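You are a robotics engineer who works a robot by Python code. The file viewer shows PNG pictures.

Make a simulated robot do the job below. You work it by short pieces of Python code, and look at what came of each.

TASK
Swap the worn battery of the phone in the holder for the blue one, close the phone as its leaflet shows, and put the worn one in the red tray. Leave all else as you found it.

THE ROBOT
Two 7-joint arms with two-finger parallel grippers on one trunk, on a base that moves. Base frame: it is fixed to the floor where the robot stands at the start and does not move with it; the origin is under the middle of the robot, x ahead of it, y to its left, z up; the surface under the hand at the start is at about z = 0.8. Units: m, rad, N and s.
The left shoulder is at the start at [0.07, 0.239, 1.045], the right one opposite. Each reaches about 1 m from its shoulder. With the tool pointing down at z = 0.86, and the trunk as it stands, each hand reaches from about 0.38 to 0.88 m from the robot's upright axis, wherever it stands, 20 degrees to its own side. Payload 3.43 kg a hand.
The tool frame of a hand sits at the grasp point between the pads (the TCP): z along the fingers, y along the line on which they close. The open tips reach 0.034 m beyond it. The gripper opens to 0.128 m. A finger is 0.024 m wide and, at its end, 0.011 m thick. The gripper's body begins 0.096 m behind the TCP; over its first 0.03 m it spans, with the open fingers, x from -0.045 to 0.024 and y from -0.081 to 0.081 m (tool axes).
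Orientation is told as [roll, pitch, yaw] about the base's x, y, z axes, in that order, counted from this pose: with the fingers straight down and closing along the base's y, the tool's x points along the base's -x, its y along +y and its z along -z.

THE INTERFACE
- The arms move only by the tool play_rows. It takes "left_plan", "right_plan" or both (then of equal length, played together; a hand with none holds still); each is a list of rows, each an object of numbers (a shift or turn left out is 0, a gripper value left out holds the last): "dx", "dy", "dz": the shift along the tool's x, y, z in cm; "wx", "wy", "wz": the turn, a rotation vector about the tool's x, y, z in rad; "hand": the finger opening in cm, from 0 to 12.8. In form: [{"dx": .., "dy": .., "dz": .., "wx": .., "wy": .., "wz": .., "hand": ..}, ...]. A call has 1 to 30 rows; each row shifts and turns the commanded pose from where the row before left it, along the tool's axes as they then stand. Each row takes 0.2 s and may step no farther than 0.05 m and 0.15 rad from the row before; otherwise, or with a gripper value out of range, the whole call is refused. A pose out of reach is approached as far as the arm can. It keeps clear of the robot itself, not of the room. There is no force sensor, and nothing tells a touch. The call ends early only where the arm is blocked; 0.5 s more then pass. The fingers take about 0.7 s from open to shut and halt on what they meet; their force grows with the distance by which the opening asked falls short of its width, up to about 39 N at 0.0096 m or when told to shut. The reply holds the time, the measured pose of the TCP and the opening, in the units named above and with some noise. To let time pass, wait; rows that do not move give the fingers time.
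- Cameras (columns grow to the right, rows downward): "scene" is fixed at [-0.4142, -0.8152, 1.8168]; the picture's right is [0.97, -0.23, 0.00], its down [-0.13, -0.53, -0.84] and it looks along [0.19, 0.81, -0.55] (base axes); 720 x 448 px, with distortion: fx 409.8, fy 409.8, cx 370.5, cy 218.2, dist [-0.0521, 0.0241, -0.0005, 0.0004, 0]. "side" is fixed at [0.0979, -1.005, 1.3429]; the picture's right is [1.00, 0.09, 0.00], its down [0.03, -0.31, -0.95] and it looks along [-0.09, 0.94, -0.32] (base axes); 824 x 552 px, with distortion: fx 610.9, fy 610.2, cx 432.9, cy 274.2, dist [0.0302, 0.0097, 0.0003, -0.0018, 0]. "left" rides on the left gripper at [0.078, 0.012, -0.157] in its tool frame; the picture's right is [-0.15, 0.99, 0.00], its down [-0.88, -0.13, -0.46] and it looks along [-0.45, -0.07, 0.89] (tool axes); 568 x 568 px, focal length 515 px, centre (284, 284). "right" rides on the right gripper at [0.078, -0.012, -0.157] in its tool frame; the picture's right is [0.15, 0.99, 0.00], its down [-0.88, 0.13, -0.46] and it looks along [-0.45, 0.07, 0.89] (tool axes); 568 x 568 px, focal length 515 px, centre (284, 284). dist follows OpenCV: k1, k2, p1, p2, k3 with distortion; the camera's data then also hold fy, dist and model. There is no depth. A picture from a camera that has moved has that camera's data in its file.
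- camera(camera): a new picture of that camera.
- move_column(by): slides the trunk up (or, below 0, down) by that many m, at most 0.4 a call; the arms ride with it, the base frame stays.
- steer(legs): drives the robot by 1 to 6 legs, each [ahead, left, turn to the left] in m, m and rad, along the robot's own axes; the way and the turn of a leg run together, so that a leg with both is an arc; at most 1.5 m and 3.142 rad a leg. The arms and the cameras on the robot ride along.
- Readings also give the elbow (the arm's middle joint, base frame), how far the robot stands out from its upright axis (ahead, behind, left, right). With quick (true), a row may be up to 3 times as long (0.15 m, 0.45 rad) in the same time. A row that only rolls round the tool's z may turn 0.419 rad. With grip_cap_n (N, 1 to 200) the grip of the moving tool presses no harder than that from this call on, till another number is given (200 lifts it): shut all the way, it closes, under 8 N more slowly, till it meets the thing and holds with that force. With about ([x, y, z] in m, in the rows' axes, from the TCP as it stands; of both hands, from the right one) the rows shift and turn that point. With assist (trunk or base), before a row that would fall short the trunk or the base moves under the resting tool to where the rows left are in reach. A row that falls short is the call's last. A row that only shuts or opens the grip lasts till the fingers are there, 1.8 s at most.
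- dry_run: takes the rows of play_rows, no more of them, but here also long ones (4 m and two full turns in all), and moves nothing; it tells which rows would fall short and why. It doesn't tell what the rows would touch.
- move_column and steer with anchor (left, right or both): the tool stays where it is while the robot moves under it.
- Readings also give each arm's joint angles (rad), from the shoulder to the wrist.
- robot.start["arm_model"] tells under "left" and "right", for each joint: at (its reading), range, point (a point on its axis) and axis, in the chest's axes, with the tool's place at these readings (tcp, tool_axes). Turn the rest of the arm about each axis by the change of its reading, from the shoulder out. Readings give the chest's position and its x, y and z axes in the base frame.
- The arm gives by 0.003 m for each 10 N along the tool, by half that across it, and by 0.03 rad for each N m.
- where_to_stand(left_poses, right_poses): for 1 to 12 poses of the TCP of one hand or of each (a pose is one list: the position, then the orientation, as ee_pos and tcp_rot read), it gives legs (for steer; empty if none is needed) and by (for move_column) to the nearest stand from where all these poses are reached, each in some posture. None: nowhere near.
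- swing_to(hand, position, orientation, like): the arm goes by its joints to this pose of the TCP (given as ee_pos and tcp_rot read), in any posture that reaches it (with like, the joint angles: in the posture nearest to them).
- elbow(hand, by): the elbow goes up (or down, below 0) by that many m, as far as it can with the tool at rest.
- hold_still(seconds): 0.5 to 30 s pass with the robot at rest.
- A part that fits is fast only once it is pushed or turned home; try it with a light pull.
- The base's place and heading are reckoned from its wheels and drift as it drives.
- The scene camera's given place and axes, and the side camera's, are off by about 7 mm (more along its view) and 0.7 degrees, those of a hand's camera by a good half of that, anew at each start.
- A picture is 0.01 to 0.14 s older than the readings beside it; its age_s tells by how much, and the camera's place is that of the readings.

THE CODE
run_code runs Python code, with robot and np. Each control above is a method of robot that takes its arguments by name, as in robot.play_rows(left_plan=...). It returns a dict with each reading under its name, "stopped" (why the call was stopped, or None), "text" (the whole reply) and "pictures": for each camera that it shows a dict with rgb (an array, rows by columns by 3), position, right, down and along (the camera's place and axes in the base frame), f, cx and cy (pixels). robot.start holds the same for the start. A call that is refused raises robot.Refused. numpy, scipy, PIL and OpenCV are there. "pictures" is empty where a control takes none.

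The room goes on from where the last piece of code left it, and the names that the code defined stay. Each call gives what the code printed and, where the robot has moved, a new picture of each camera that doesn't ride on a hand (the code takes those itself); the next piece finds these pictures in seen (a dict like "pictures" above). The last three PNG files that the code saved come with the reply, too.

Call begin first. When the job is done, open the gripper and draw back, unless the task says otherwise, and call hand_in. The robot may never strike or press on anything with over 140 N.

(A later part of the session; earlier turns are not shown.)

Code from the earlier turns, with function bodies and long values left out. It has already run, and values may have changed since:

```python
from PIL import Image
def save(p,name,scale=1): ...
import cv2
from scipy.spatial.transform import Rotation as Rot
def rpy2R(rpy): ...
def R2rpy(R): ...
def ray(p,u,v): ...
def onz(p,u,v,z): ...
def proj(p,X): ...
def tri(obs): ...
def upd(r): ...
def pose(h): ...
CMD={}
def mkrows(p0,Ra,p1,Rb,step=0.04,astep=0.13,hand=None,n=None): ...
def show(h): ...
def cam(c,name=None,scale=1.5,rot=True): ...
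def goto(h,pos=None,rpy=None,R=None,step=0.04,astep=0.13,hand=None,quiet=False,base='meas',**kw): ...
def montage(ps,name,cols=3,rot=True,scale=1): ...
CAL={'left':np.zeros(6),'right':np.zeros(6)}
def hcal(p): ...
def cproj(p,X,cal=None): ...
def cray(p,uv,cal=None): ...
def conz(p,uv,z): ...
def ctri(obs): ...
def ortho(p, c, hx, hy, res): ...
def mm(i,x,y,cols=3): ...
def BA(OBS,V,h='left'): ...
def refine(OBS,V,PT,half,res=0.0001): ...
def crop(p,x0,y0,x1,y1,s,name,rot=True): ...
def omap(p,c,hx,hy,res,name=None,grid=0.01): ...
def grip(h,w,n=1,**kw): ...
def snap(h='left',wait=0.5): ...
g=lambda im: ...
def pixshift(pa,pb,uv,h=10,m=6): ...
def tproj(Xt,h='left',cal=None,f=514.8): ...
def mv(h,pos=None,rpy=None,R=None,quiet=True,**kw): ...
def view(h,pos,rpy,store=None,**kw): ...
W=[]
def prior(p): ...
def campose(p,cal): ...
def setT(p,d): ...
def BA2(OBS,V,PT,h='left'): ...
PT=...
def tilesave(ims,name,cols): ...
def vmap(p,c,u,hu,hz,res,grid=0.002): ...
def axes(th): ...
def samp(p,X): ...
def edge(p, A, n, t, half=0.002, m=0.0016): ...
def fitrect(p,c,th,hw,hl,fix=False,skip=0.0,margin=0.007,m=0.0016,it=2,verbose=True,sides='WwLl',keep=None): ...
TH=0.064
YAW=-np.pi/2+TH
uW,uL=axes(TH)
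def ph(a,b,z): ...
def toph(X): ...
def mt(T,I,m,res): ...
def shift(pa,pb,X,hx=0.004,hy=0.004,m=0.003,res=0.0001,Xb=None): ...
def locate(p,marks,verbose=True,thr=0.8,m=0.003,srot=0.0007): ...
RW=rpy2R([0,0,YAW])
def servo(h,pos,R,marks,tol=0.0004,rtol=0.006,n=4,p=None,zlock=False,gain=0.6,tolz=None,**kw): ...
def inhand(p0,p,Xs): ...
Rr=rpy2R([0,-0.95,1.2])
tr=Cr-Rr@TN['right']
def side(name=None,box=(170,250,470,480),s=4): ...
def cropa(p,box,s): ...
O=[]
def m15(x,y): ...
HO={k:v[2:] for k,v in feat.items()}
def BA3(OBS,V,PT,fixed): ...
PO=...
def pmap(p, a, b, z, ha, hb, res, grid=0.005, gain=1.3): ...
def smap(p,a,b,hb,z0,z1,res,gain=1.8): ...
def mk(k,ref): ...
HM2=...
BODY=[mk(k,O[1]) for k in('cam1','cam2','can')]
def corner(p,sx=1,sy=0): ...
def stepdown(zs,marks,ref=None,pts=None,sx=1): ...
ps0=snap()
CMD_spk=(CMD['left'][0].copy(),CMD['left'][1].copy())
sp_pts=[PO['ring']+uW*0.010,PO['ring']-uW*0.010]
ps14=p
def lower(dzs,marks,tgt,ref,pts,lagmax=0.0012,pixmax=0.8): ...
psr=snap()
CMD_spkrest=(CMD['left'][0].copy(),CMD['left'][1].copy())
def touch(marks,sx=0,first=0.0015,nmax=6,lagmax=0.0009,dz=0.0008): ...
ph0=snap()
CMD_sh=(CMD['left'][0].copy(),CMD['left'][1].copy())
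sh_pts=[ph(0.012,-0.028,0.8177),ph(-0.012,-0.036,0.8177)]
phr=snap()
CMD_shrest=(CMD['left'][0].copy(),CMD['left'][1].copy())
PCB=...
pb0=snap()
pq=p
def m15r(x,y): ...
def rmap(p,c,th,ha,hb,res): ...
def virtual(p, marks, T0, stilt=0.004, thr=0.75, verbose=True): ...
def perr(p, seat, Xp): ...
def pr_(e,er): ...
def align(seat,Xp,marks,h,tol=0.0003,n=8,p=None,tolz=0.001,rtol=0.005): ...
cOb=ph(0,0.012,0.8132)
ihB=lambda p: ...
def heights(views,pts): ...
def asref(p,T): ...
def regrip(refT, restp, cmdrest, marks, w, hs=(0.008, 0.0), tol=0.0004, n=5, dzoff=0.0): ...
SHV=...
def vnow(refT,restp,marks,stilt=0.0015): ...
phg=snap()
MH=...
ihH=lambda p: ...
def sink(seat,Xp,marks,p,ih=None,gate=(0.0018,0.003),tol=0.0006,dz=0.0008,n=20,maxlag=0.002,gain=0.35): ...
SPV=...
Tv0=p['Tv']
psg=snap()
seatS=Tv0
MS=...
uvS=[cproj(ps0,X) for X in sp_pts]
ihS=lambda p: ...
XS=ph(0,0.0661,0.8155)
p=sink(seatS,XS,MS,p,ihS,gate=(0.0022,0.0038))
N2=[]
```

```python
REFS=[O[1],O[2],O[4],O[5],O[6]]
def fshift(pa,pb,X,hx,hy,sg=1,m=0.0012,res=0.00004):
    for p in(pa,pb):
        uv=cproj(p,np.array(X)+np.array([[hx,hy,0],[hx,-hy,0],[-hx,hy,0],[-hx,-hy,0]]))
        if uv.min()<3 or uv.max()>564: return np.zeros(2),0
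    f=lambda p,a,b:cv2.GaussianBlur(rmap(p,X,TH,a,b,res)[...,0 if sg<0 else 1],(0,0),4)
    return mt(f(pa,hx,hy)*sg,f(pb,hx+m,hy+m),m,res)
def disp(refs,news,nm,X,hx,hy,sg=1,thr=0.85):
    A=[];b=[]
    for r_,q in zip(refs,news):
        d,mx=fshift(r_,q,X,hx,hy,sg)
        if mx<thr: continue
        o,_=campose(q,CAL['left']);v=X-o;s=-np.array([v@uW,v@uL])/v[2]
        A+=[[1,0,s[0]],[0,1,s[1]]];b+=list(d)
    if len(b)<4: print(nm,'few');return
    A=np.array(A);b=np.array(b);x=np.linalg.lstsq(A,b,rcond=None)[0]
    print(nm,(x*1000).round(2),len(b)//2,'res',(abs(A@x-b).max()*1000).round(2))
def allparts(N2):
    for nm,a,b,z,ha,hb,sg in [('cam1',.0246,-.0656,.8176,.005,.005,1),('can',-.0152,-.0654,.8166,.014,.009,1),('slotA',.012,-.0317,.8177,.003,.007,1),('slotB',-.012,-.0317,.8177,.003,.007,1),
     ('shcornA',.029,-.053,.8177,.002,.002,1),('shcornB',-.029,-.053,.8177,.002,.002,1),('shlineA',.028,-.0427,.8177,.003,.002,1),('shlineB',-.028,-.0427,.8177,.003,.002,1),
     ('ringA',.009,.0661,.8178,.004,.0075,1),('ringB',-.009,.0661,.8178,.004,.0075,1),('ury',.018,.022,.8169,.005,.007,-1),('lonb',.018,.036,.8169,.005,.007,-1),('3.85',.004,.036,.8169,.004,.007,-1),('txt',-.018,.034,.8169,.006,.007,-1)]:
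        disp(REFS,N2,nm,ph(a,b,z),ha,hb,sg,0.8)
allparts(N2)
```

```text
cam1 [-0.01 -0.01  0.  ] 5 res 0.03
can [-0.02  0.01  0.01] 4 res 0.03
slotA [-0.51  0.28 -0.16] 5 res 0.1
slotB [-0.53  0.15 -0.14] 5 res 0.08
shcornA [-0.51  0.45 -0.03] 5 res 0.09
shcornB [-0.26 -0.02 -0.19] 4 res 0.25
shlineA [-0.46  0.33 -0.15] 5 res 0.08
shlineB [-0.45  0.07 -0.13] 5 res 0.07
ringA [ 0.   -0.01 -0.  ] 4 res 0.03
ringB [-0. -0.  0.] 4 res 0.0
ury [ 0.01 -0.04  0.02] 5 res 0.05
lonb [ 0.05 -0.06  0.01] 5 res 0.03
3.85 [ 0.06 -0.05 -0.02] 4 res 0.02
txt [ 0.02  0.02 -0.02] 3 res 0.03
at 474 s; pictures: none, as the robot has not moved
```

```python
mv('right',tr+[0,0,0.01],R=Rr,step=0.025)
mv('left',CMD_spk[0]+[0,0,0.03],R=CMD_spk[1],hand=6.3)
mv('left',CMD_spk[0]+[-0.0005,0,0.008],step=0.008)
MS2=MS+[mk('ring',ps0)]
tS0=ps0['T'][0]
p=servo('left',tS0+[0,0,0.008],ps0['T'][1],MS2,n=3,tolz=0.001,tol=0.0005)
p=stepdown([0.004],MS2)
p=servo('left',tS0+[0,0,0.004],ps0['T'][1],MS2,n=3,tolz=0.001,tol=0.0005,p=p)
for i in range(6):
    e=p['T'][0]-tS0
    if e[2]<0.0004: break
    mv('left',CMD['left'][0]-np.r_[e[:2]*0.35,min(0.002,max(0.0006,e[2]*0.7))],step=0.001)
    p=snap();locate(p,MS2,verbose=False);print(corner(p),((CMD['left'][0]-p['T'][0])*1000).round(2))
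```

```text
err mm [-1.3  -0.47 -0.28] mrad [-0.3  0.8  1.9] D [-0.4  0.9 -0.7 -0.8  0.1 -1. ]
  err mm [-0.75  0.38 -0.11] mrad [-0.1 -1.1  2.4] D [-0.2 -0.4  0.4 -2.2 -0.1  0.1]
  err mm [-0.33 -0.43  0.13] mrad [-1.1 -0.4  1.9] D [-1.   0.9  0.5 -0.8 -0.1  0.4]
cmd-true mm [-0.89 -1.75 -2.07] corner [-4.8000e-01  6.7650e+01  8.1865e+02] rpy [-0.0031 -0.2214 -0.0018] 0.0625 
  err mm [ 0.41 -0.55  0.16] mrad [-0.7 -0.1  1.9] D [-0.4  0.1 -0.5 -0.8  0.   0.5]
  err mm [ 0.65 -0.59  0.2 ] mrad [-1.1 -0.1  2.2] D [-0.4  0.1 -0.4 -0.5  0.1  0.3]
  err mm [-0.03 -0.35  0.55] mrad [-0.4 -0.2  2.1] D [-0.2 -0.  -0.  -1.1  0.1  0.3]
[-3.6000e-01  6.7480e+01  8.1714e+02] [-0.39 -2.38 -2.34]
[8.1000e-01 6.7020e+01 8.1556e+02] [-1.49 -2.15 -2.4 ]
[5.8000e-01 6.7030e+01 8.1483e+02] [-1.55 -2.13 -2.26]
at 487 s; pictures: scene, side
```

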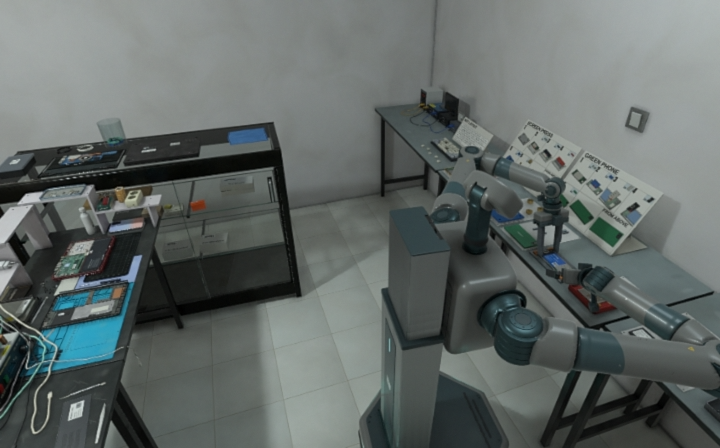

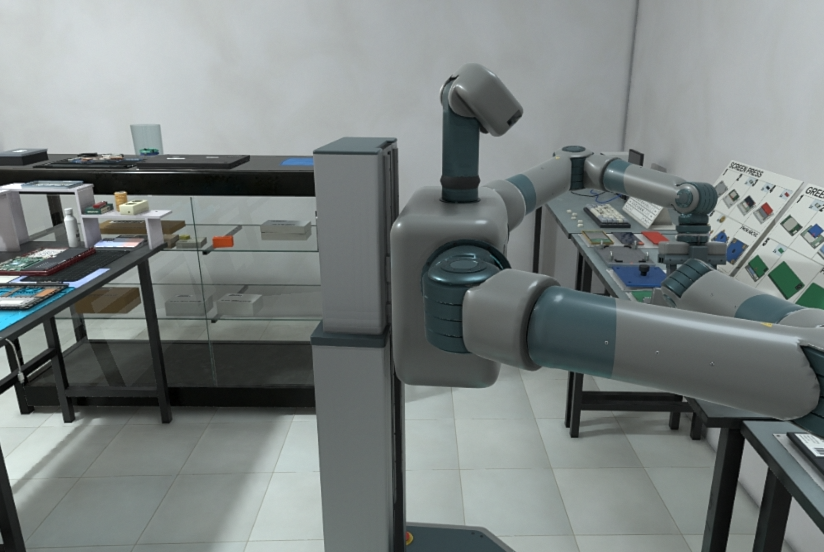

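```python
mv('left',CMD['left'][0]-uW*0.0003)
grip('left',0,grip_cap_n=25)
ps1=snap();locate(ps1,MS,verbose=False);print(corner(ps1),ps1['w'],((CMD['left'][0]-ps1['T'][0])*1000).round(2),inhand(ps0,ps1,sp_pts))
for dz in (0.0006,0.0006,0.0006,0.0006,0.001,0.002):
    p=stepdown([-dz],MS,ps1,sp_pts)
```

```text
[-7.0000e-02  6.6430e+01  8.1489e+02] 0.0575 [-1.28 -1.49 -2.33] [[-0.12, -1.5], [-0.25, -1.38]]
cmd-true mm [-1.27 -1.52 -1.72] corner [-8.0000e-02  6.6450e+01  8.1489e+02] rpy [-0.0033 -0.2211 -0.0014] 0.0575 [[0.0, 0.0], [0.0, 0.0]]
cmd-true mm [-1.28 -1.49 -1.09] corner [-9.0000e-02  6.6420e+01  8.1485e+02] rpy [-0.0036 -0.2212 -0.0014] 0.0575 [[0.0, 0.0], [0.0, 0.0]]
cmd-true mm [-1.29 -1.51 -0.5 ] corner [-8.0000e-02  6.6420e+01  8.1487e+02] rpy [-0.0037 -0.2214 -0.0014] 0.0575 [[0.0, 0.0], [0.0, 0.0]]
cmd-true mm [-0.75 -1.71 -2.12] corner [-5.7000e-01  6.6670e+01  8.1709e+02] rpy [-0.003  -0.2211 -0.0015] 0.0575 [[0.0, 0.0], [0.0, 0.0]]
cmd-true mm [-0.69 -2.63 -2.04] corner [-6.500e-01  6.756e+01  8.180e+02] rpy [-0.0049 -0.2218 -0.0008] 0.0575 [[0.0, 0.0], [0.0, 0.0]]
cmd-true mm [-1.02 -2.93 -2.13] corner [-3.200e-01  6.786e+01  8.201e+02] rpy [-0.0056 -0.2213 -0.0008] 0.0575 [[0.0, 0.0], [0.0, 0.0]]
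at 494 s; pictures: scene, side
```

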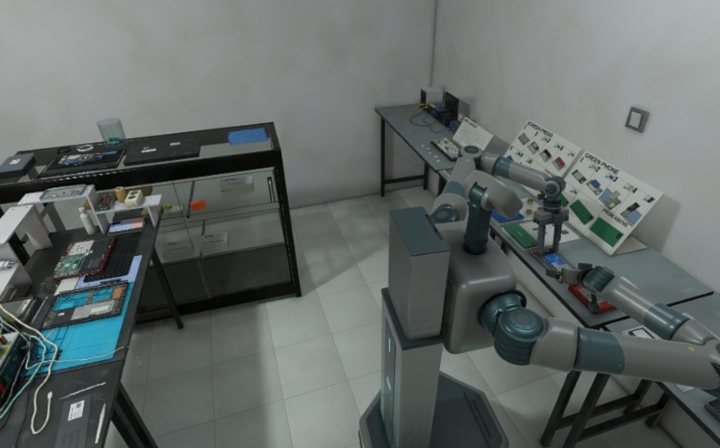

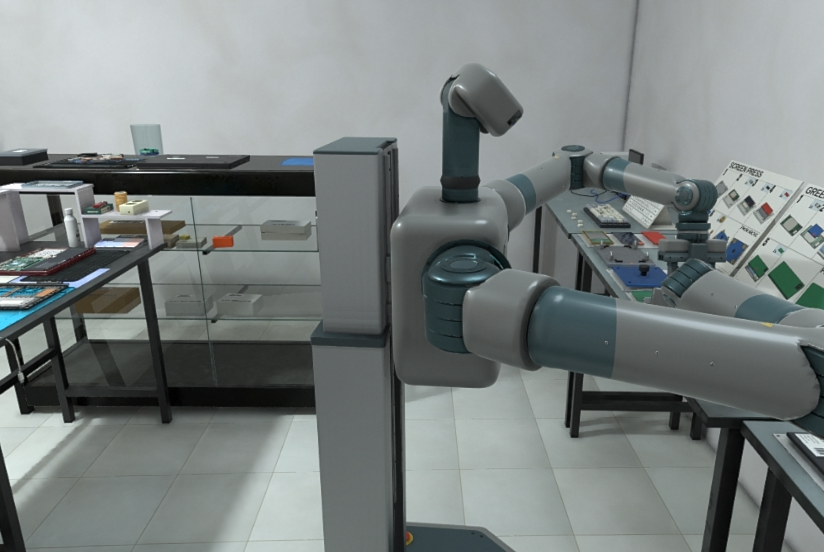

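```python
mv('left',CMD['left'][0]+[0,0,0.009],step=0.003)
p=snap();print(p['w'],inhand(ps1,p,sp_pts));assert p['w']>0.056
mv('left',CMD_spkrest[0]+[0,0,0.018],R=CMD_spkrest[1],step=0.012)
MR2=[('mc',psr,PT['sM3'],0.006,0.006),('rl1',psr,np.array([0.691,0.474,0.8089]),0.003,0.005),('rl2',psr,np.array([0.721,0.4755,0.8089]),0.003,0.005)]+[(nm,psg,conz(psg,m15(*xy),0.8093),0.004,0.005) for nm,xy in []]
p=snap();locate(p,MR2);tg=psr['T'][0]+(ps1['T'][0]-ps0['T'][0]);e=p['T'][0]-tg;print((e*1000).round(2),p['w'],inhand(ps1,p,sp_pts));assert p['w']>0.056
mv('left',CMD['left'][0]-[e[0],e[1],e[2]-0.008],step=0.003)
p=lower([0.003,0.0025,0.0012,0.001,0.0008,0.0008,0.0008,0.0008],MR2,tg,ps1,sp_pts)
```

```text
0.0575 [[0.0, 0.0], [0.0, 0.0]]
 marks 3 med px 0.02 max 0.04 D [-0.2 -1.1  0.4 -0.  -0.  -0.7] tcp [0.7094 0.4191 0.8636] rpy [ 0.0016 -0.2158 -1.5098]
[ 0.95  2.01 18.24] 0.0575 [[0.0, 0.0], [0.0, 0.0]]
to target mm [0.71 0.46 3.47] lag 0.00 0.0575 [[0.0, 0.0], [0.0, 0.0]]
to target mm [0.46 0.57 1.69] lag 0.72 0.0575 [[0.0, 0.0], [0.0, 0.0]]
to target mm [0.29 0.9  0.26] lag 0.50 0.0575 [[0.0, 0.0], [0.0, 0.0]]
to target mm [ 0.76 -0.02 -0.31] lag 0.92 0.0575 [[0.0, 0.0], [0.0, 0.0]]
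to target mm [ 0.76 -0.03 -0.31] lag 1.72 0.0575 [[0.0, 0.0], [0.0, 0.0]]
at 508 s; pictures: scene, side
```

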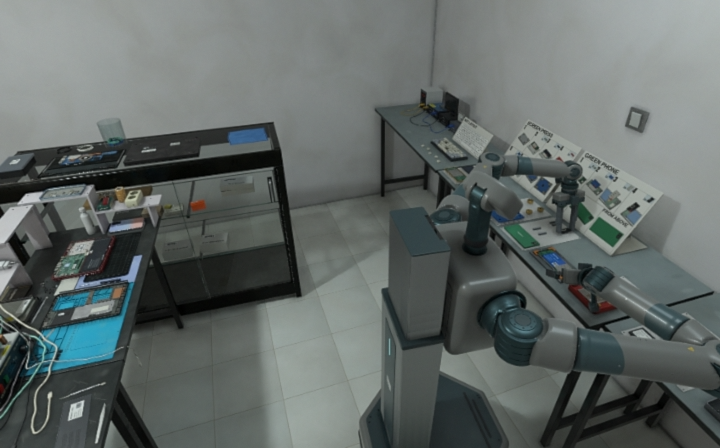

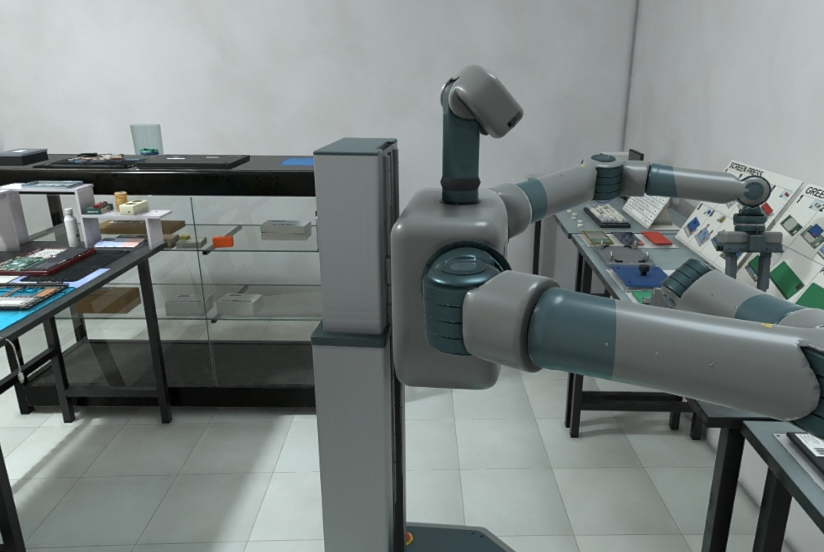

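```python
mv('left',CMD['left'][0]+[0,0,0.0009],step=0.001)
psr_b=snap();locate(psr_b,MR2);CMD_spkrest2=(CMD['left'][0].copy(),CMD['left'][1].copy())
grip('left',6.6)
mv('left',CMD['left'][0]+[0,0,0.012],step=0.004)
mv('left',CMD['left'][0]+[0,0,0.02])
MB=[(m[0],pb0)+m[2:] for m in HM2+BODY+PCB[5:]]
tT=ph(0.0005,0.012,0.8143+0.034)
mv('left',tT+[0,0,0.028],R=RW,hand=6.5)
mv('left',tT+[0,-0.001,0.004],step=0.008)
p=servo('left',tT+[0,0,0.006],RW,MB,n=2,tolz=0.001,tol=0.0007)
mv('left',CMD['left'][0]+[0,0,tT[2]-p['T'][0][2]],step=0.002)
pa=servo('left',tT,RW,MB,n=4,tolz=0.0006,tol=0.0004)
grip('left',0,grip_cap_n=15)
pb=snap();locate(pb,MB,verbose=False);print('hand before',corner(pa,0),'after',corner(pb,0),pb['w'])
for X in (ph(.018,.036,.8169),ph(-.018,.034,.8169),ph(0.004,.004,.8169)): print('battery moved',np.round(fshift(pa,pb,X,0.005,0.007)[0]*1000,2))
for dz in (0.0006,0.0005):
    p=stepdown([-dz],MB,sx=0)
```

```text
marks 3 med px 0.01 max 0.04 D [-0.2  0.1 -0.2 -0.   0.  -0.7] tcp [0.7092 0.417  0.8451] rpy [ 7.0000e-04 -2.1840e-01 -1.5101e+00]
  err mm [ 0.42 -1.31  1.01] mrad [-0.9 -3.8 -1.9] D [-0.   0.4 -0.3  0.   0.1  0.2]
  err mm [-0.11  0.17 -0.06] mrad [-1.1 -3.5 -1.9] D [ 0.9  0.5  0.2 -0.2 -0.   1. ]
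  err mm [-0.27  0.32 -0.13] mrad [-1.6 -4.3 -1.9] D [ 0.1 -0.9  0.6 -0.3 -0.2 -0.2]
hand before [6.0000e-01 1.1720e+01 8.1443e+02] after [-5.000e-02  1.159e+01  8.144e+02] 0.058
battery moved [-0. -0.]
battery moved [-0. -0.]
battery moved [-0. -0.]
cmd-true mm [ 0.09 -1.61 -1.47] corner [3.3000e-01 1.1780e+01 8.1491e+02] rpy [-0.0092 -0.0011  0.0034] 0.058 
cmd-true mm [ 0.11 -1.66 -1.01] corner [3.4000e-01 1.1840e+01 8.1495e+02] rpy [-0.0087 -0.0009  0.0033] 0.058
at 520 s; pictures: scene, side
```

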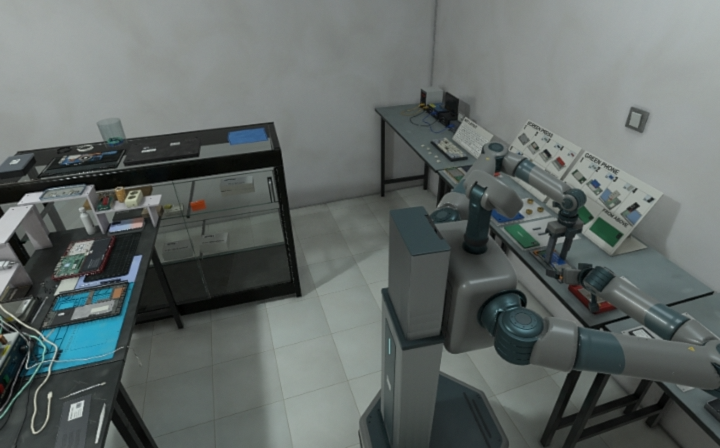

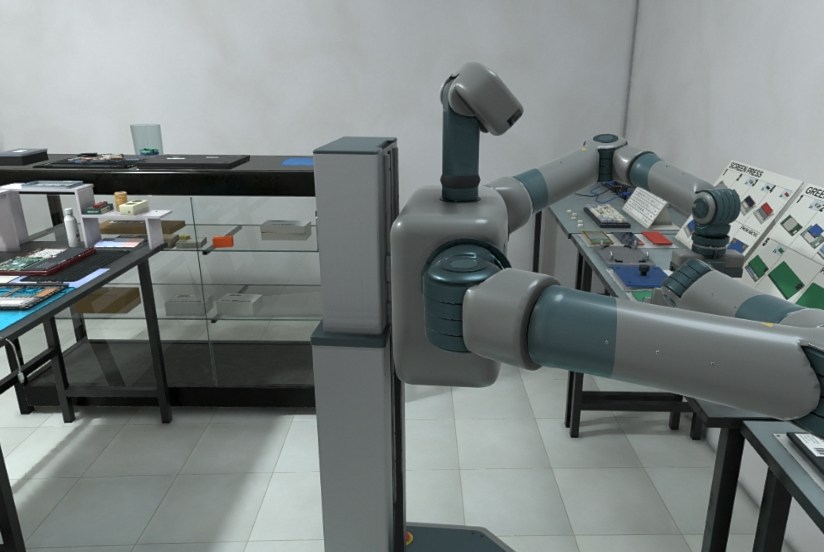

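```python
uvB2=[cproj(pb,X) for X in (ph(.018,.040,.8169),ph(0.004,.004,.8169))]
ihB2=lambda q:[pixshift(pb,q,uv)[0].tolist() for uv in uvB2]
def push(seat,Xp,marks,p,ih,steps,gain=0.35):
    lag0=p['T'][0][2]-CMD['left'][0][2]
    for dz in steps:
        e,er=perr(p,seat,Xp);d=-e*gain;d[2]=-dz
        if max(abs(e[:2]))<0.00015: d[:2]=0
        mv('left',CMD['left'][0]+d,step=0.001)
        p=snap();locate(p,marks,verbose=False);pr_(*perr(p,seat,Xp));print('      true-cmd',((p['T'][0]-CMD['left'][0])*1000).round(2),p['w'],ih(p))
    return p
pr_(*perr(p,pb['T'],cOb));print(ihB2(p))
p=push(pb['T'],cOb,MB,p,ihB2,[0.0008,0.0008,0.0008,0.0008,0.0008])
for X in (ph(.018,.036,.8169),ph(-.018,.034,.8169),ph(0.004,.004,.8169)): print('battery offset',np.round(fshift(pa,p,X,0.005,0.007)[0]*1000,2))
```

```text
a,b,z mm [0.39 0.24 0.55] about a,b,z mrad [-2.2  1.8  1.3]
[[0.0, 0.0], [0.0, 0.0]]
  a,b,z mm [0.36 0.39 0.67] about a,b,z mrad [-1.1 -0.1  1.3]
      true-cmd [-0.08  1.86  1.92] 0.058 [[0.0, 0.0], [0.0, 0.0]]
  a,b,z mm [ 0.39  0.3  -0.11] about a,b,z mrad [-0.3 -0.3  1.7]
      true-cmd [0.06 1.89 1.94] 0.058 [[0.0, 0.0], [0.0, 0.0]]
  a,b,z mm [ 0.39  0.2  -0.18] about a,b,z mrad [-0.2 -0.5  1.7]
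      true-cmd [0.19 1.89 2.68] 0.058 [[0.0, 0.0], [0.0, 0.0]]
  a,b,z mm [ 0.4   0.12 -0.2 ] about a,b,z mrad [-0.2 -0.7  1.7]
      true-cmd [0.33 1.9  3.45] 0.058 [[0.0, 0.0], [0.0, 0.0]]
  a,b,z mm [ 0.4   0.07 -0.19] about a,b,z mrad [-0.1 -0.8  1.5]
      true-cmd [0.47 1.89 4.27] 0.058 [[0.0, 0.0], [0.0, 0.0]]
battery offset [0.36 0.16]
battery offset [0.4  0.12]
battery offset [0.4  0.16]
at 524 s; pictures: scene, side
```

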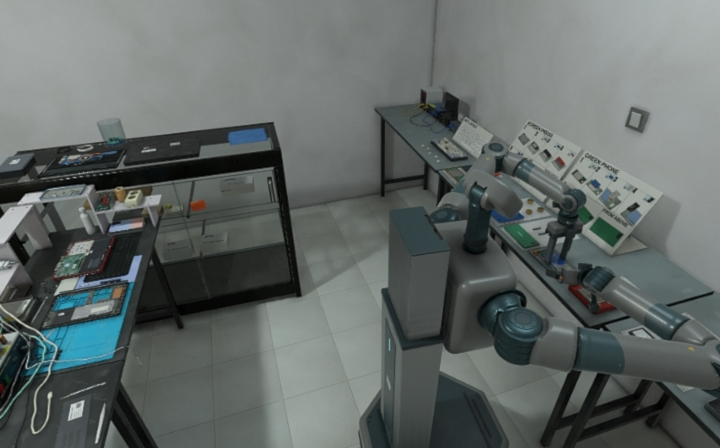

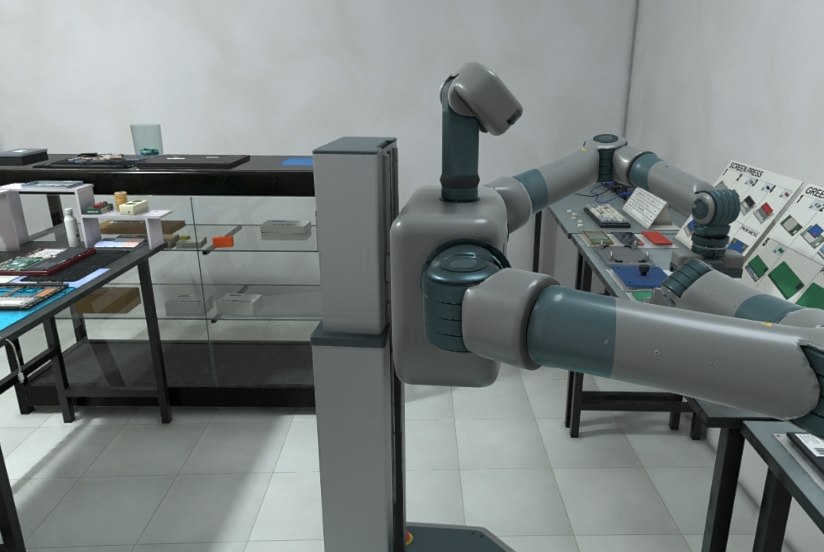

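```python
p=push(pb['T'],cOb,MB,p,ihB2,[-0.0008,-0.0006,-0.0005,-0.0003],gain=0.2)
for X in (ph(.018,.036,.8169),ph(-.018,.034,.8169),ph(0.004,.004,.8169)): print('battery offset',np.round(fshift(pa,p,X,0.005,0.007)[0]*1000,2))
```

```text
a,b,z mm [ 0.37  0.05 -0.2 ] about a,b,z mrad [-0.9 -1.5  1.4]
      true-cmd [0.49 1.91 3.45] 0.058 [[0.0, 0.0], [0.0, 0.0]]
  a,b,z mm [ 0.33  0.02 -0.2 ] about a,b,z mrad [-0.9 -2.   1.2]
      true-cmd [0.51 1.89 2.85] 0.058 [[0.0, 0.0], [0.0, 0.0]]
  a,b,z mm [ 0.03 -0.34 -0.19] about a,b,z mrad [-1.  -0.8 -0.4]
      true-cmd [0.34 1.53 2.36] 0.058 [[0.0, 0.0], [0.0, 0.0]]
  a,b,z mm [ 0.01 -0.34 -0.17] about a,b,z mrad [-0.8 -0.7 -0.3]
      true-cmd [0.33 1.46 2.09] 0.058 [[0.0, 0.0], [0.0, 0.0]]
battery offset [ 0.04 -0.28]
battery offset [ 0.08 -0.28]
battery offset [ 0.04 -0.24]
at 528 s; pictures: scene, side
```

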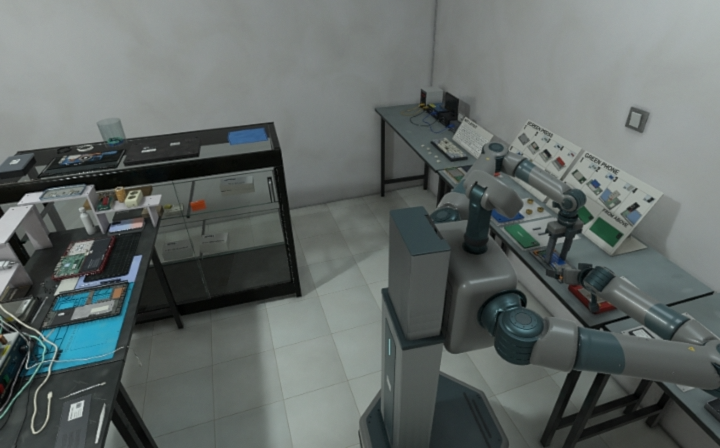

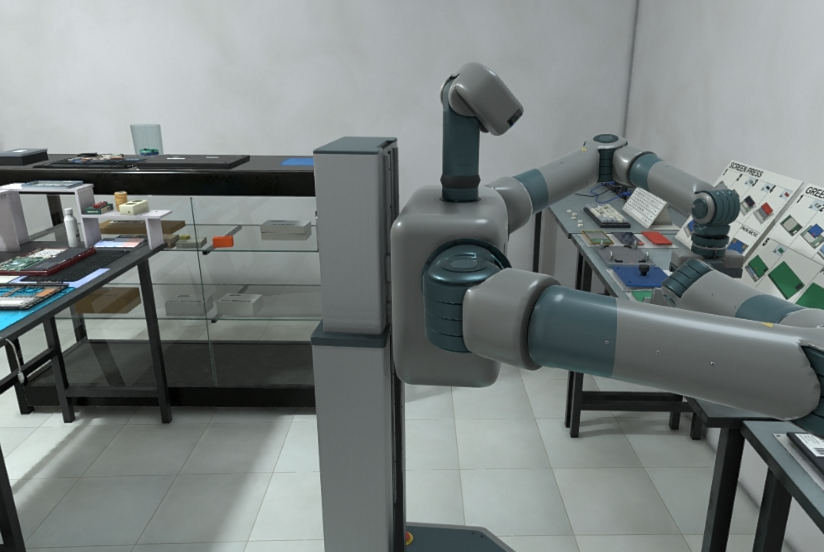

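```python
p=push(pb['T'],cOb,MB,p,ihB2,[0.0,0.0008,0.0008,0.0008,0.0008],gain=0.35)
for X in (ph(.018,.036,.8169),ph(-.018,.034,.8169),ph(0.004,.004,.8169)): print('battery offset',np.round(fshift(pa,p,X,0.005,0.007)[0]*1000,2))
```

```text
a,b,z mm [ 0.01 -0.33 -0.17] about a,b,z mrad [-0.9 -0.8 -0.2]
      true-cmd [0.34 1.35 2.09] 0.058 [[0.0, 0.0], [0.125, 0.0]]
  a,b,z mm [ 0.04  0.11 -0.2 ] about a,b,z mrad [-1.  -1.1 -0.3]
      true-cmd [0.34 1.68 2.85] 0.058 [[0.0, 0.0], [0.125, 0.0]]
  a,b,z mm [ 0.03  0.15 -0.22] about a,b,z mrad [-1.1 -1.  -0.2]
      true-cmd [0.34 1.72 3.64] 0.058 [[0.0, 0.0], [0.125, 0.0]]
  a,b,z mm [ 0.01  0.09 -0.26] about a,b,z mrad [-0.7 -1.3  0. ]
      true-cmd [0.32 1.7  4.39] 0.058 [[0.0, 0.0], [0.125, 0.0]]
  a,b,z mm [-0.01 -0.01 -0.27] about a,b,z mrad [-0.8 -1.3  0.1]
      true-cmd [0.3  1.61 5.19] 0.058 [[0.0, 0.0], [0.0, 0.0]]
battery offset [-0.    0.08]
battery offset [0.08 0.08]
battery offset [0.04 0.12]
at 532 s; pictures: scene, side
```

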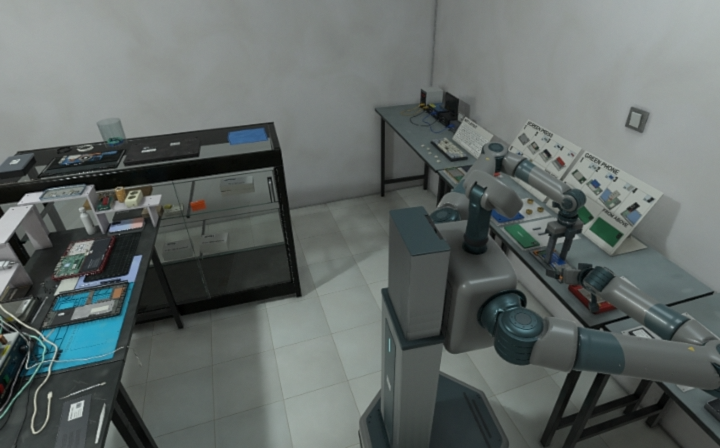

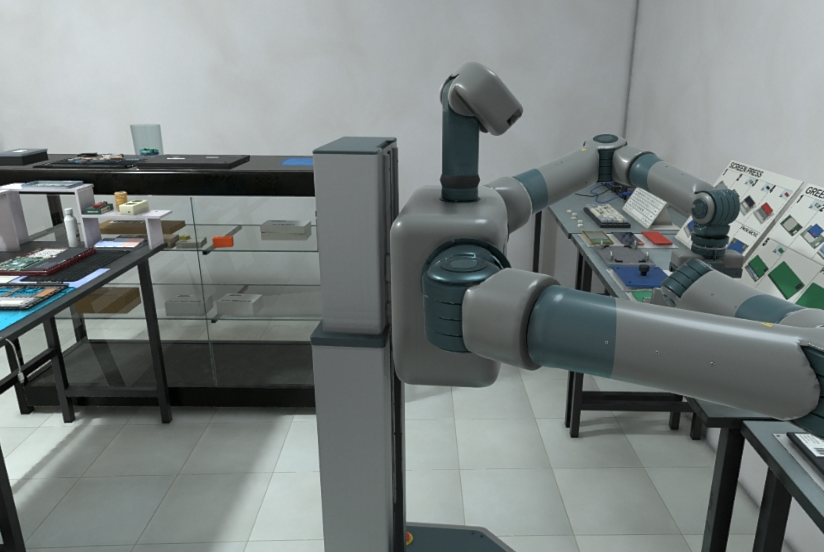

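```python
p=push(pb['T'],cOb,MB,p,ihB2,[-0.0015,-0.0012],gain=0.0)
grip('left',6.5)
q=snap();locate(q,MB,verbose=False);print(corner(q,0))
BP=(ph(.018,.036,.8169),ph(-.018,.034,.8169),ph(0.004,.004,.8169),ph(-0.0155,-.009,.8169))
for X in BP: print('battery offset',np.round(fshift(pa,q,X,0.005,0.007)[0]*1000,2))
```

```text
a,b,z mm [ 0.02  0.03 -0.2 ] about a,b,z mrad [-1.1 -1.1 -0.2]
      true-cmd [0.34 1.66 3.75] 0.058 [[0.0, 0.0], [0.0, 0.0]]
  a,b,z mm [ 0.03  0.22 -0.2 ] about a,b,z mrad [-0.9 -1.2 -0.3]
      true-cmd [0.33 1.84 2.56] 0.058 [[0.0, 0.0], [0.0, 0.0]]
[-4.4000e-01  1.1820e+01  8.1356e+02]
battery offset [0.08 0.32]
battery offset [0.08 0.28]
battery offset [0.08 0.32]
battery offset [0.24 0.36]
at 535 s; pictures: scene, side
```

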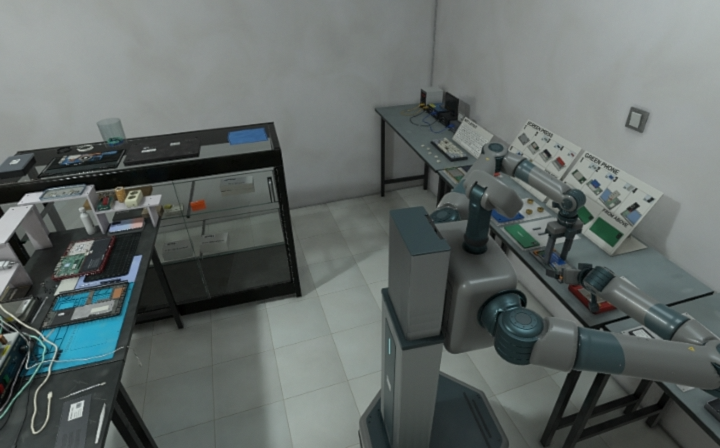

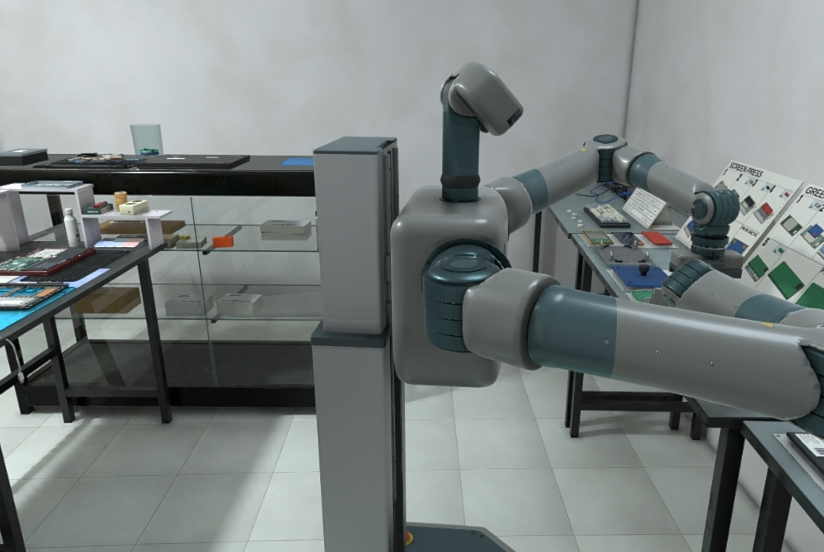

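```python
mv('left',CMD['left'][0]+[0,0,0.012],step=0.004)
mv('left',CMD['left'][0]+[0,0,0.012])
p=regrip(ph0['T'],ph0,(CMD_sh[0]+[0,-0.001,0],CMD_sh[1]),SHV[:3]+SHV[5:],6.4,hs=(0.008,0.0035,0.0),dzoff=0.0005,tol=0.0006,n=3)
locate(p,MH);print(corner(p,0))
montage([p],'a.png',1,scale=1.5)
```

```text
a,b,z mm [ 0.58  0.37 -2.01] about a,b,z mrad [0.6 5.8 1.3]
  a,b,z mm [ 0.29  0.14 -0.65] about a,b,z mrad [-0.3  5.7  3.5]
  a,b,z mm [ 0.03 -0.41  0.99] about a,b,z mrad [0.8 7.1 2.9]
  a,b,z mm [-0.41  0.14  0.1 ] about a,b,z mrad [ 6.  -4.2  3.6]
  a,b,z mm [-0.61 -0.03 -1.85] about a,b,z mrad [ 4.4 -4.3  1.4]
  a,b,z mm [0.43 0.76 0.8 ] about a,b,z mrad [ 6.3 -2.5  2.3]
  a,b,z mm [0.2  0.55 0.64] about a,b,z mrad [-3.2 -0.3  3.2]
  a,b,z mm [-0.05 -0.14 -1.01] about a,b,z mrad [-2.3  0.5  3.5]
 marks 6 med px 0.02 max 0.15 D [ 0.2 -0.4  0.9 -0.  -0.  -0.6] tcp [0.5485 0.1856 0.8499] rpy [-3.0000e-04 -1.7000e-03 -1.5041e+00]
[-6.0000e-01 -4.3060e+01  8.1585e+02]
at 548 s; pictures: scene, side, a.png
```

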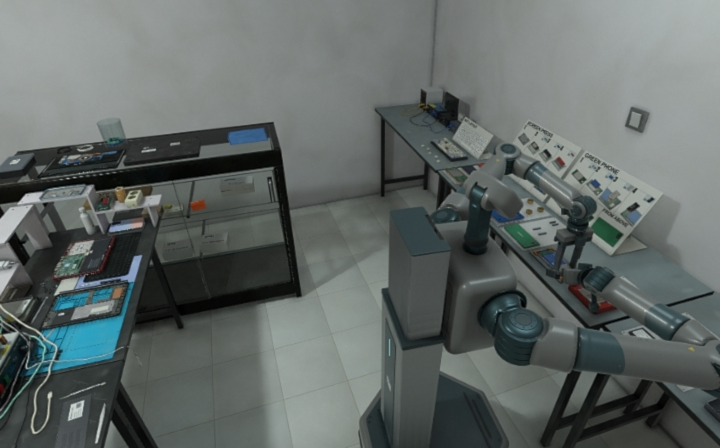

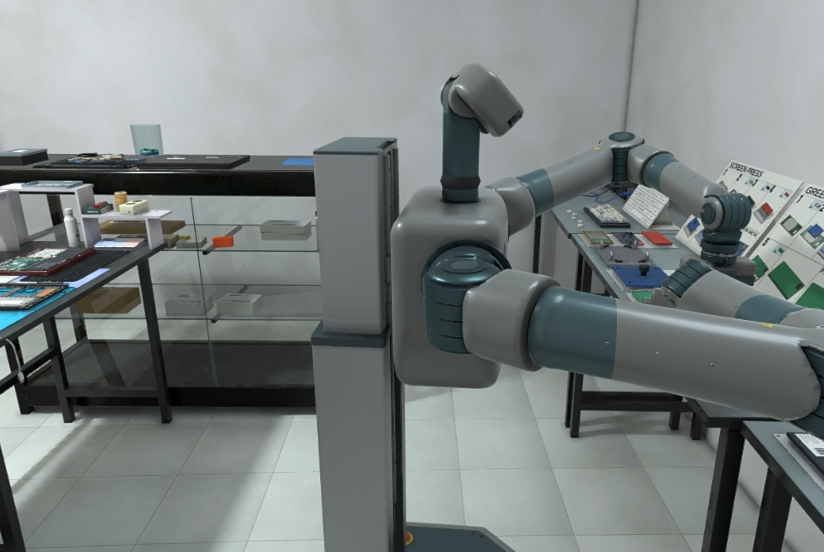

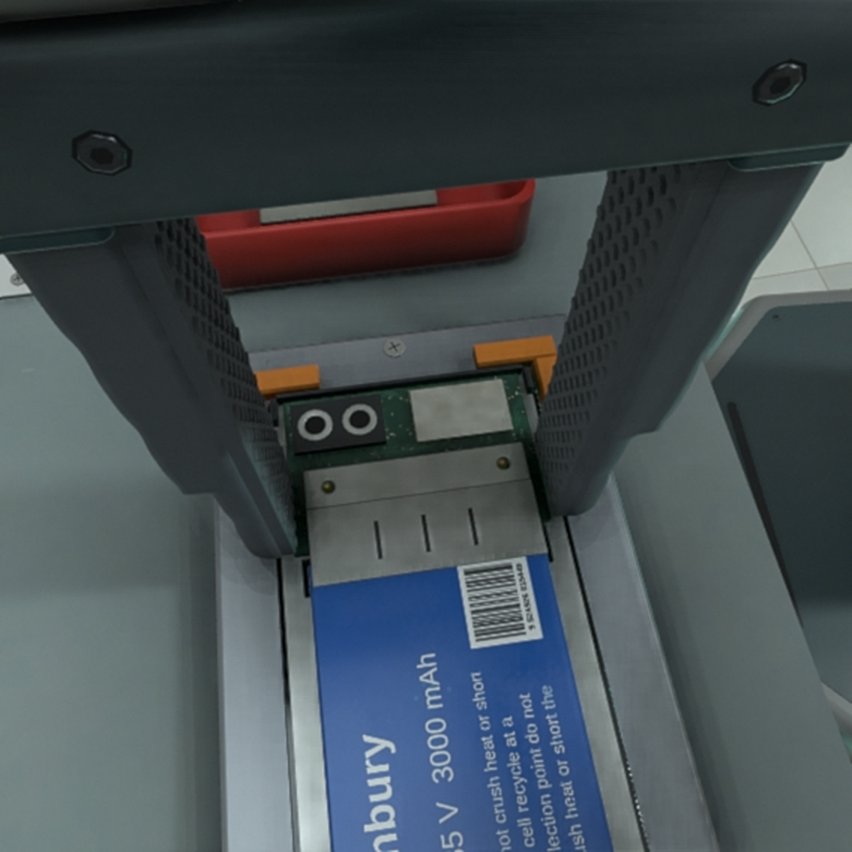

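```python
grip('left',0,grip_cap_n=25)
ph1=snap();locate(ph1,MH);print(corner(ph1,0),ph1['w'],inhand(ph0,ph1,sh_pts))
for dz in (0.001,0.001,0.002): p=stepdown([-dz],MH,ph1,sh_pts,sx=0)
mv('left',CMD['left'][0]+[0,0,0.010],step=0.003)
p=snap();print(p['w'],inhand(ph1,p,sh_pts));assert p['w']>0.056
mv('left',CMD_shrest[0]+[-0.001,0,0.019],R=CMD_shrest[1],step=0.014)
MR3=[('sM4',phr,PT['sM4'],0.0035,0.0035),('mc4',phr,conz(phr,m15(277,730),0.802),0.004,0.004),('n',phr,conz(phr,m15(328,832),0.8023),0.004,0.004),('mc',pq if False else W[2],PT['sM3'],0.006,0.006),
     ('br',phg,conz(phg,m15(1548-852,432),0.8093),0.004,0.005)]
p=snap();locate(p,MR3);tg=phr['T'][0]+[-0.001,0,0];e=p['T'][0]-tg;print((e*1000).round(2),p['w'],inhand(ph1,p,sh_pts));assert p['w']>0.056
mv('left',CMD['left'][0]-[e[0],e[1],e[2]-0.008],step=0.003)
p=lower([0.003,0.0025,0.0012,0.001,0.0008,0.0008,0.0008,0.0008,0.0008],MR3,tg,ph1,sh_pts,lagmax=0.0015)
```

```text
marks 6 med px 0.02 max 0.03 D [ 0.2 -0.5  0.7 -0.  -0.  -0.4] tcp [0.5485 0.1857 0.8497] rpy [-1.0000e-03 -2.3000e-03 -1.5039e+00]
[-5.800e-01 -4.301e+01  8.157e+02] 0.0574 [[0.12, 0.75], [0.25, 0.62]]
cmd-true mm [ 0.21 -1.78 -0.63] corner [-5.8000e-01 -4.3450e+01  8.1651e+02] rpy [-0.     -0.0037  0.002 ] 0.0574 [[0.0, 0.0], [0.0, 0.0]]
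cmd-true mm [ 0.23 -2.31 -0.63] corner [-5.9000e-01 -4.2920e+01  8.1751e+02] rpy [-0.0006 -0.0038  0.002 ] 0.0574 [[0.0, 0.0], [0.0, 0.0]]
cmd-true mm [-0.43 -2.01 -0.76] corner [ 2.0000e-02 -4.3230e+01  8.1964e+02] rpy [-0.0015 -0.0032  0.0017] 0.0574 [[0.0, 0.0], [0.0, 0.0]]
0.0574 [[0.0, 0.0], [0.0, 0.0]]
 marks 4 med px 0.14 max 0.57 D [ 1.2  0.4  1.1  0.5  0.3 -2.1] tcp [0.705  0.4802 0.861 ] rpy [-0.0028  0.0073 -1.508 ]
[-0.9   1.26 17.74] 0.0574 [[0.0, 0.0], [0.0, -0.12]]
to target mm [0.87 0.15 4.44] lag 0.00 0.0574 [[0.0, 0.0], [0.0, -0.12]]
to target mm [0.7  0.35 3.08] lag 1.15 0.0574 [[0.0, 0.0], [0.0, -0.12]]
to target mm [0.35 0.61 1.91] lag 1.17 0.0574 [[0.0, 0.0], [0.0, -0.12]]
to target mm [0.12 0.25 1.09] lag 1.35 0.0574 [[0.0, 0.0], [0.0, -0.12]]
to target mm [0.08 0.28 1.07] lag 2.13 0.0574 [[0.0, -0.12], [0.0, -0.12]]
at 568 s; pictures: scene, side
```

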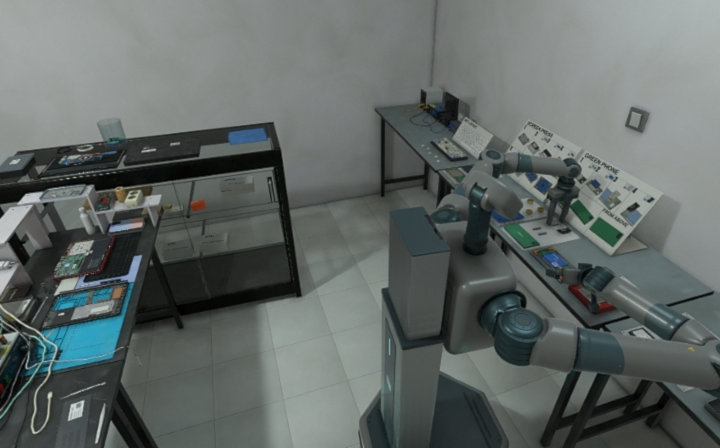

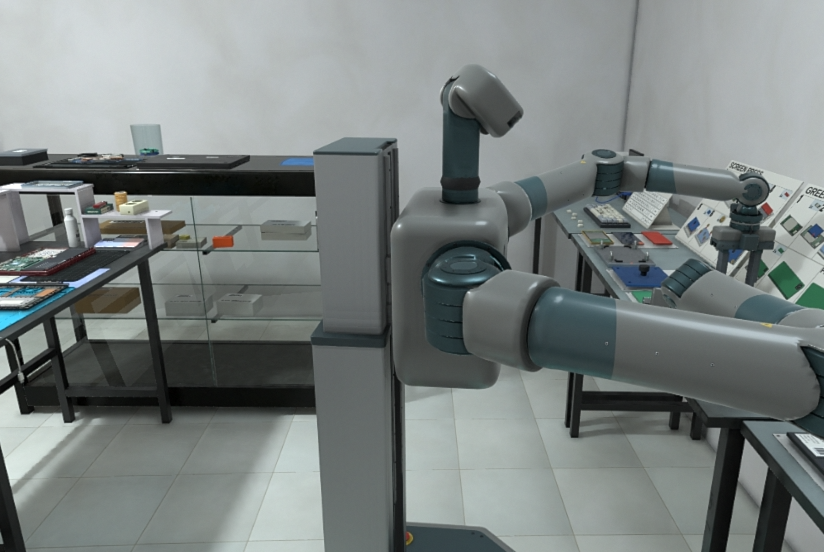

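```python
p=lower([0.0008],MR3,tg,ph1,sh_pts)
mv('left',CMD['left'][0]+[0,0,0.001],step=0.001)
phr_b=snap();locate(phr_b,MR3);CMD_shrest2=(CMD['left'][0].copy(),CMD['left'][1].copy())
grip('left',6.6)
q=snap();print(inhand(ph1,q,sh_pts))
mv('left',CMD['left'][0]+[0,0,0.012],step=0.004)
phr3b=snap()
mv('left',CMD['left'][0]+[0,0,0.02])
MB2=[(m[0],pb0)+m[2:] for m in HM2+BODY+PCB]
tT=ph(0.0,0.012,0.8142+0.034)
mv('left',tT+[0,0,0.028],R=RW,hand=6.5)
mv('left',tT+[0,-0.001,0.004],step=0.008)
p=servo('left',tT+[0,0,0.006],RW,MB2,n=2,tolz=0.001,tol=0.0007)
mv('left',CMD['left'][0]+[0,0,tT[2]-p['T'][0][2]],step=0.002)
pa2=servo('left',tT,RW,MB2,n=4,tolz=0.0006,tol=0.0005)
for X in BP[:3]: print('battery offset',np.round(fshift(pa,pa2,X,0.005,0.007)[0]*1000,2))
montage([phr3b,pa2],'a.png',2,scale=1.5)
```

```text
to target mm [0.05 0.28 1.07] lag 0.00 0.0574 [[0.0, 0.0], [0.0, -0.12]]
 marks 3 med px 0.02 max 0.05 D [ 0.1  0.2  1.   0.  -0.  -1.9] tcp [0.7059 0.4788 0.844 ] rpy [-1.0000e-03  8.2000e-03 -1.5063e+00]
[[-0.25, -1.0], [-0.75, -0.88]]
  err mm [ 0.25 -0.23 -0.06] mrad [-6.3 -2.3 -2.2] D [ 0.1  0.4  0.8 -0.2 -0.   0. ]
  err mm [ 0.57  0.07 -0.05] mrad [-6.5 -2.2 -1.9] D [ 0.1  0.4  0.8 -0.1 -0.  -0. ]
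  err mm [-0.14 -0.49  0.08] mrad [ 3.5 -4.9 -1.9] D [ 0.3  0.5 -0.  -0.1 -0.1  0.2]
  err mm [ 0.06 -0.05  0.16] mrad [ 2.7 -4.8 -1.7] D [-0.4  0.5  0.4  0.2  0.2 -0.4]
battery offset [0.04 0.32]
battery offset [0.04 0.32]
battery offset [0.04 0.32]
at 581 s; pictures: scene, side, a.png
```

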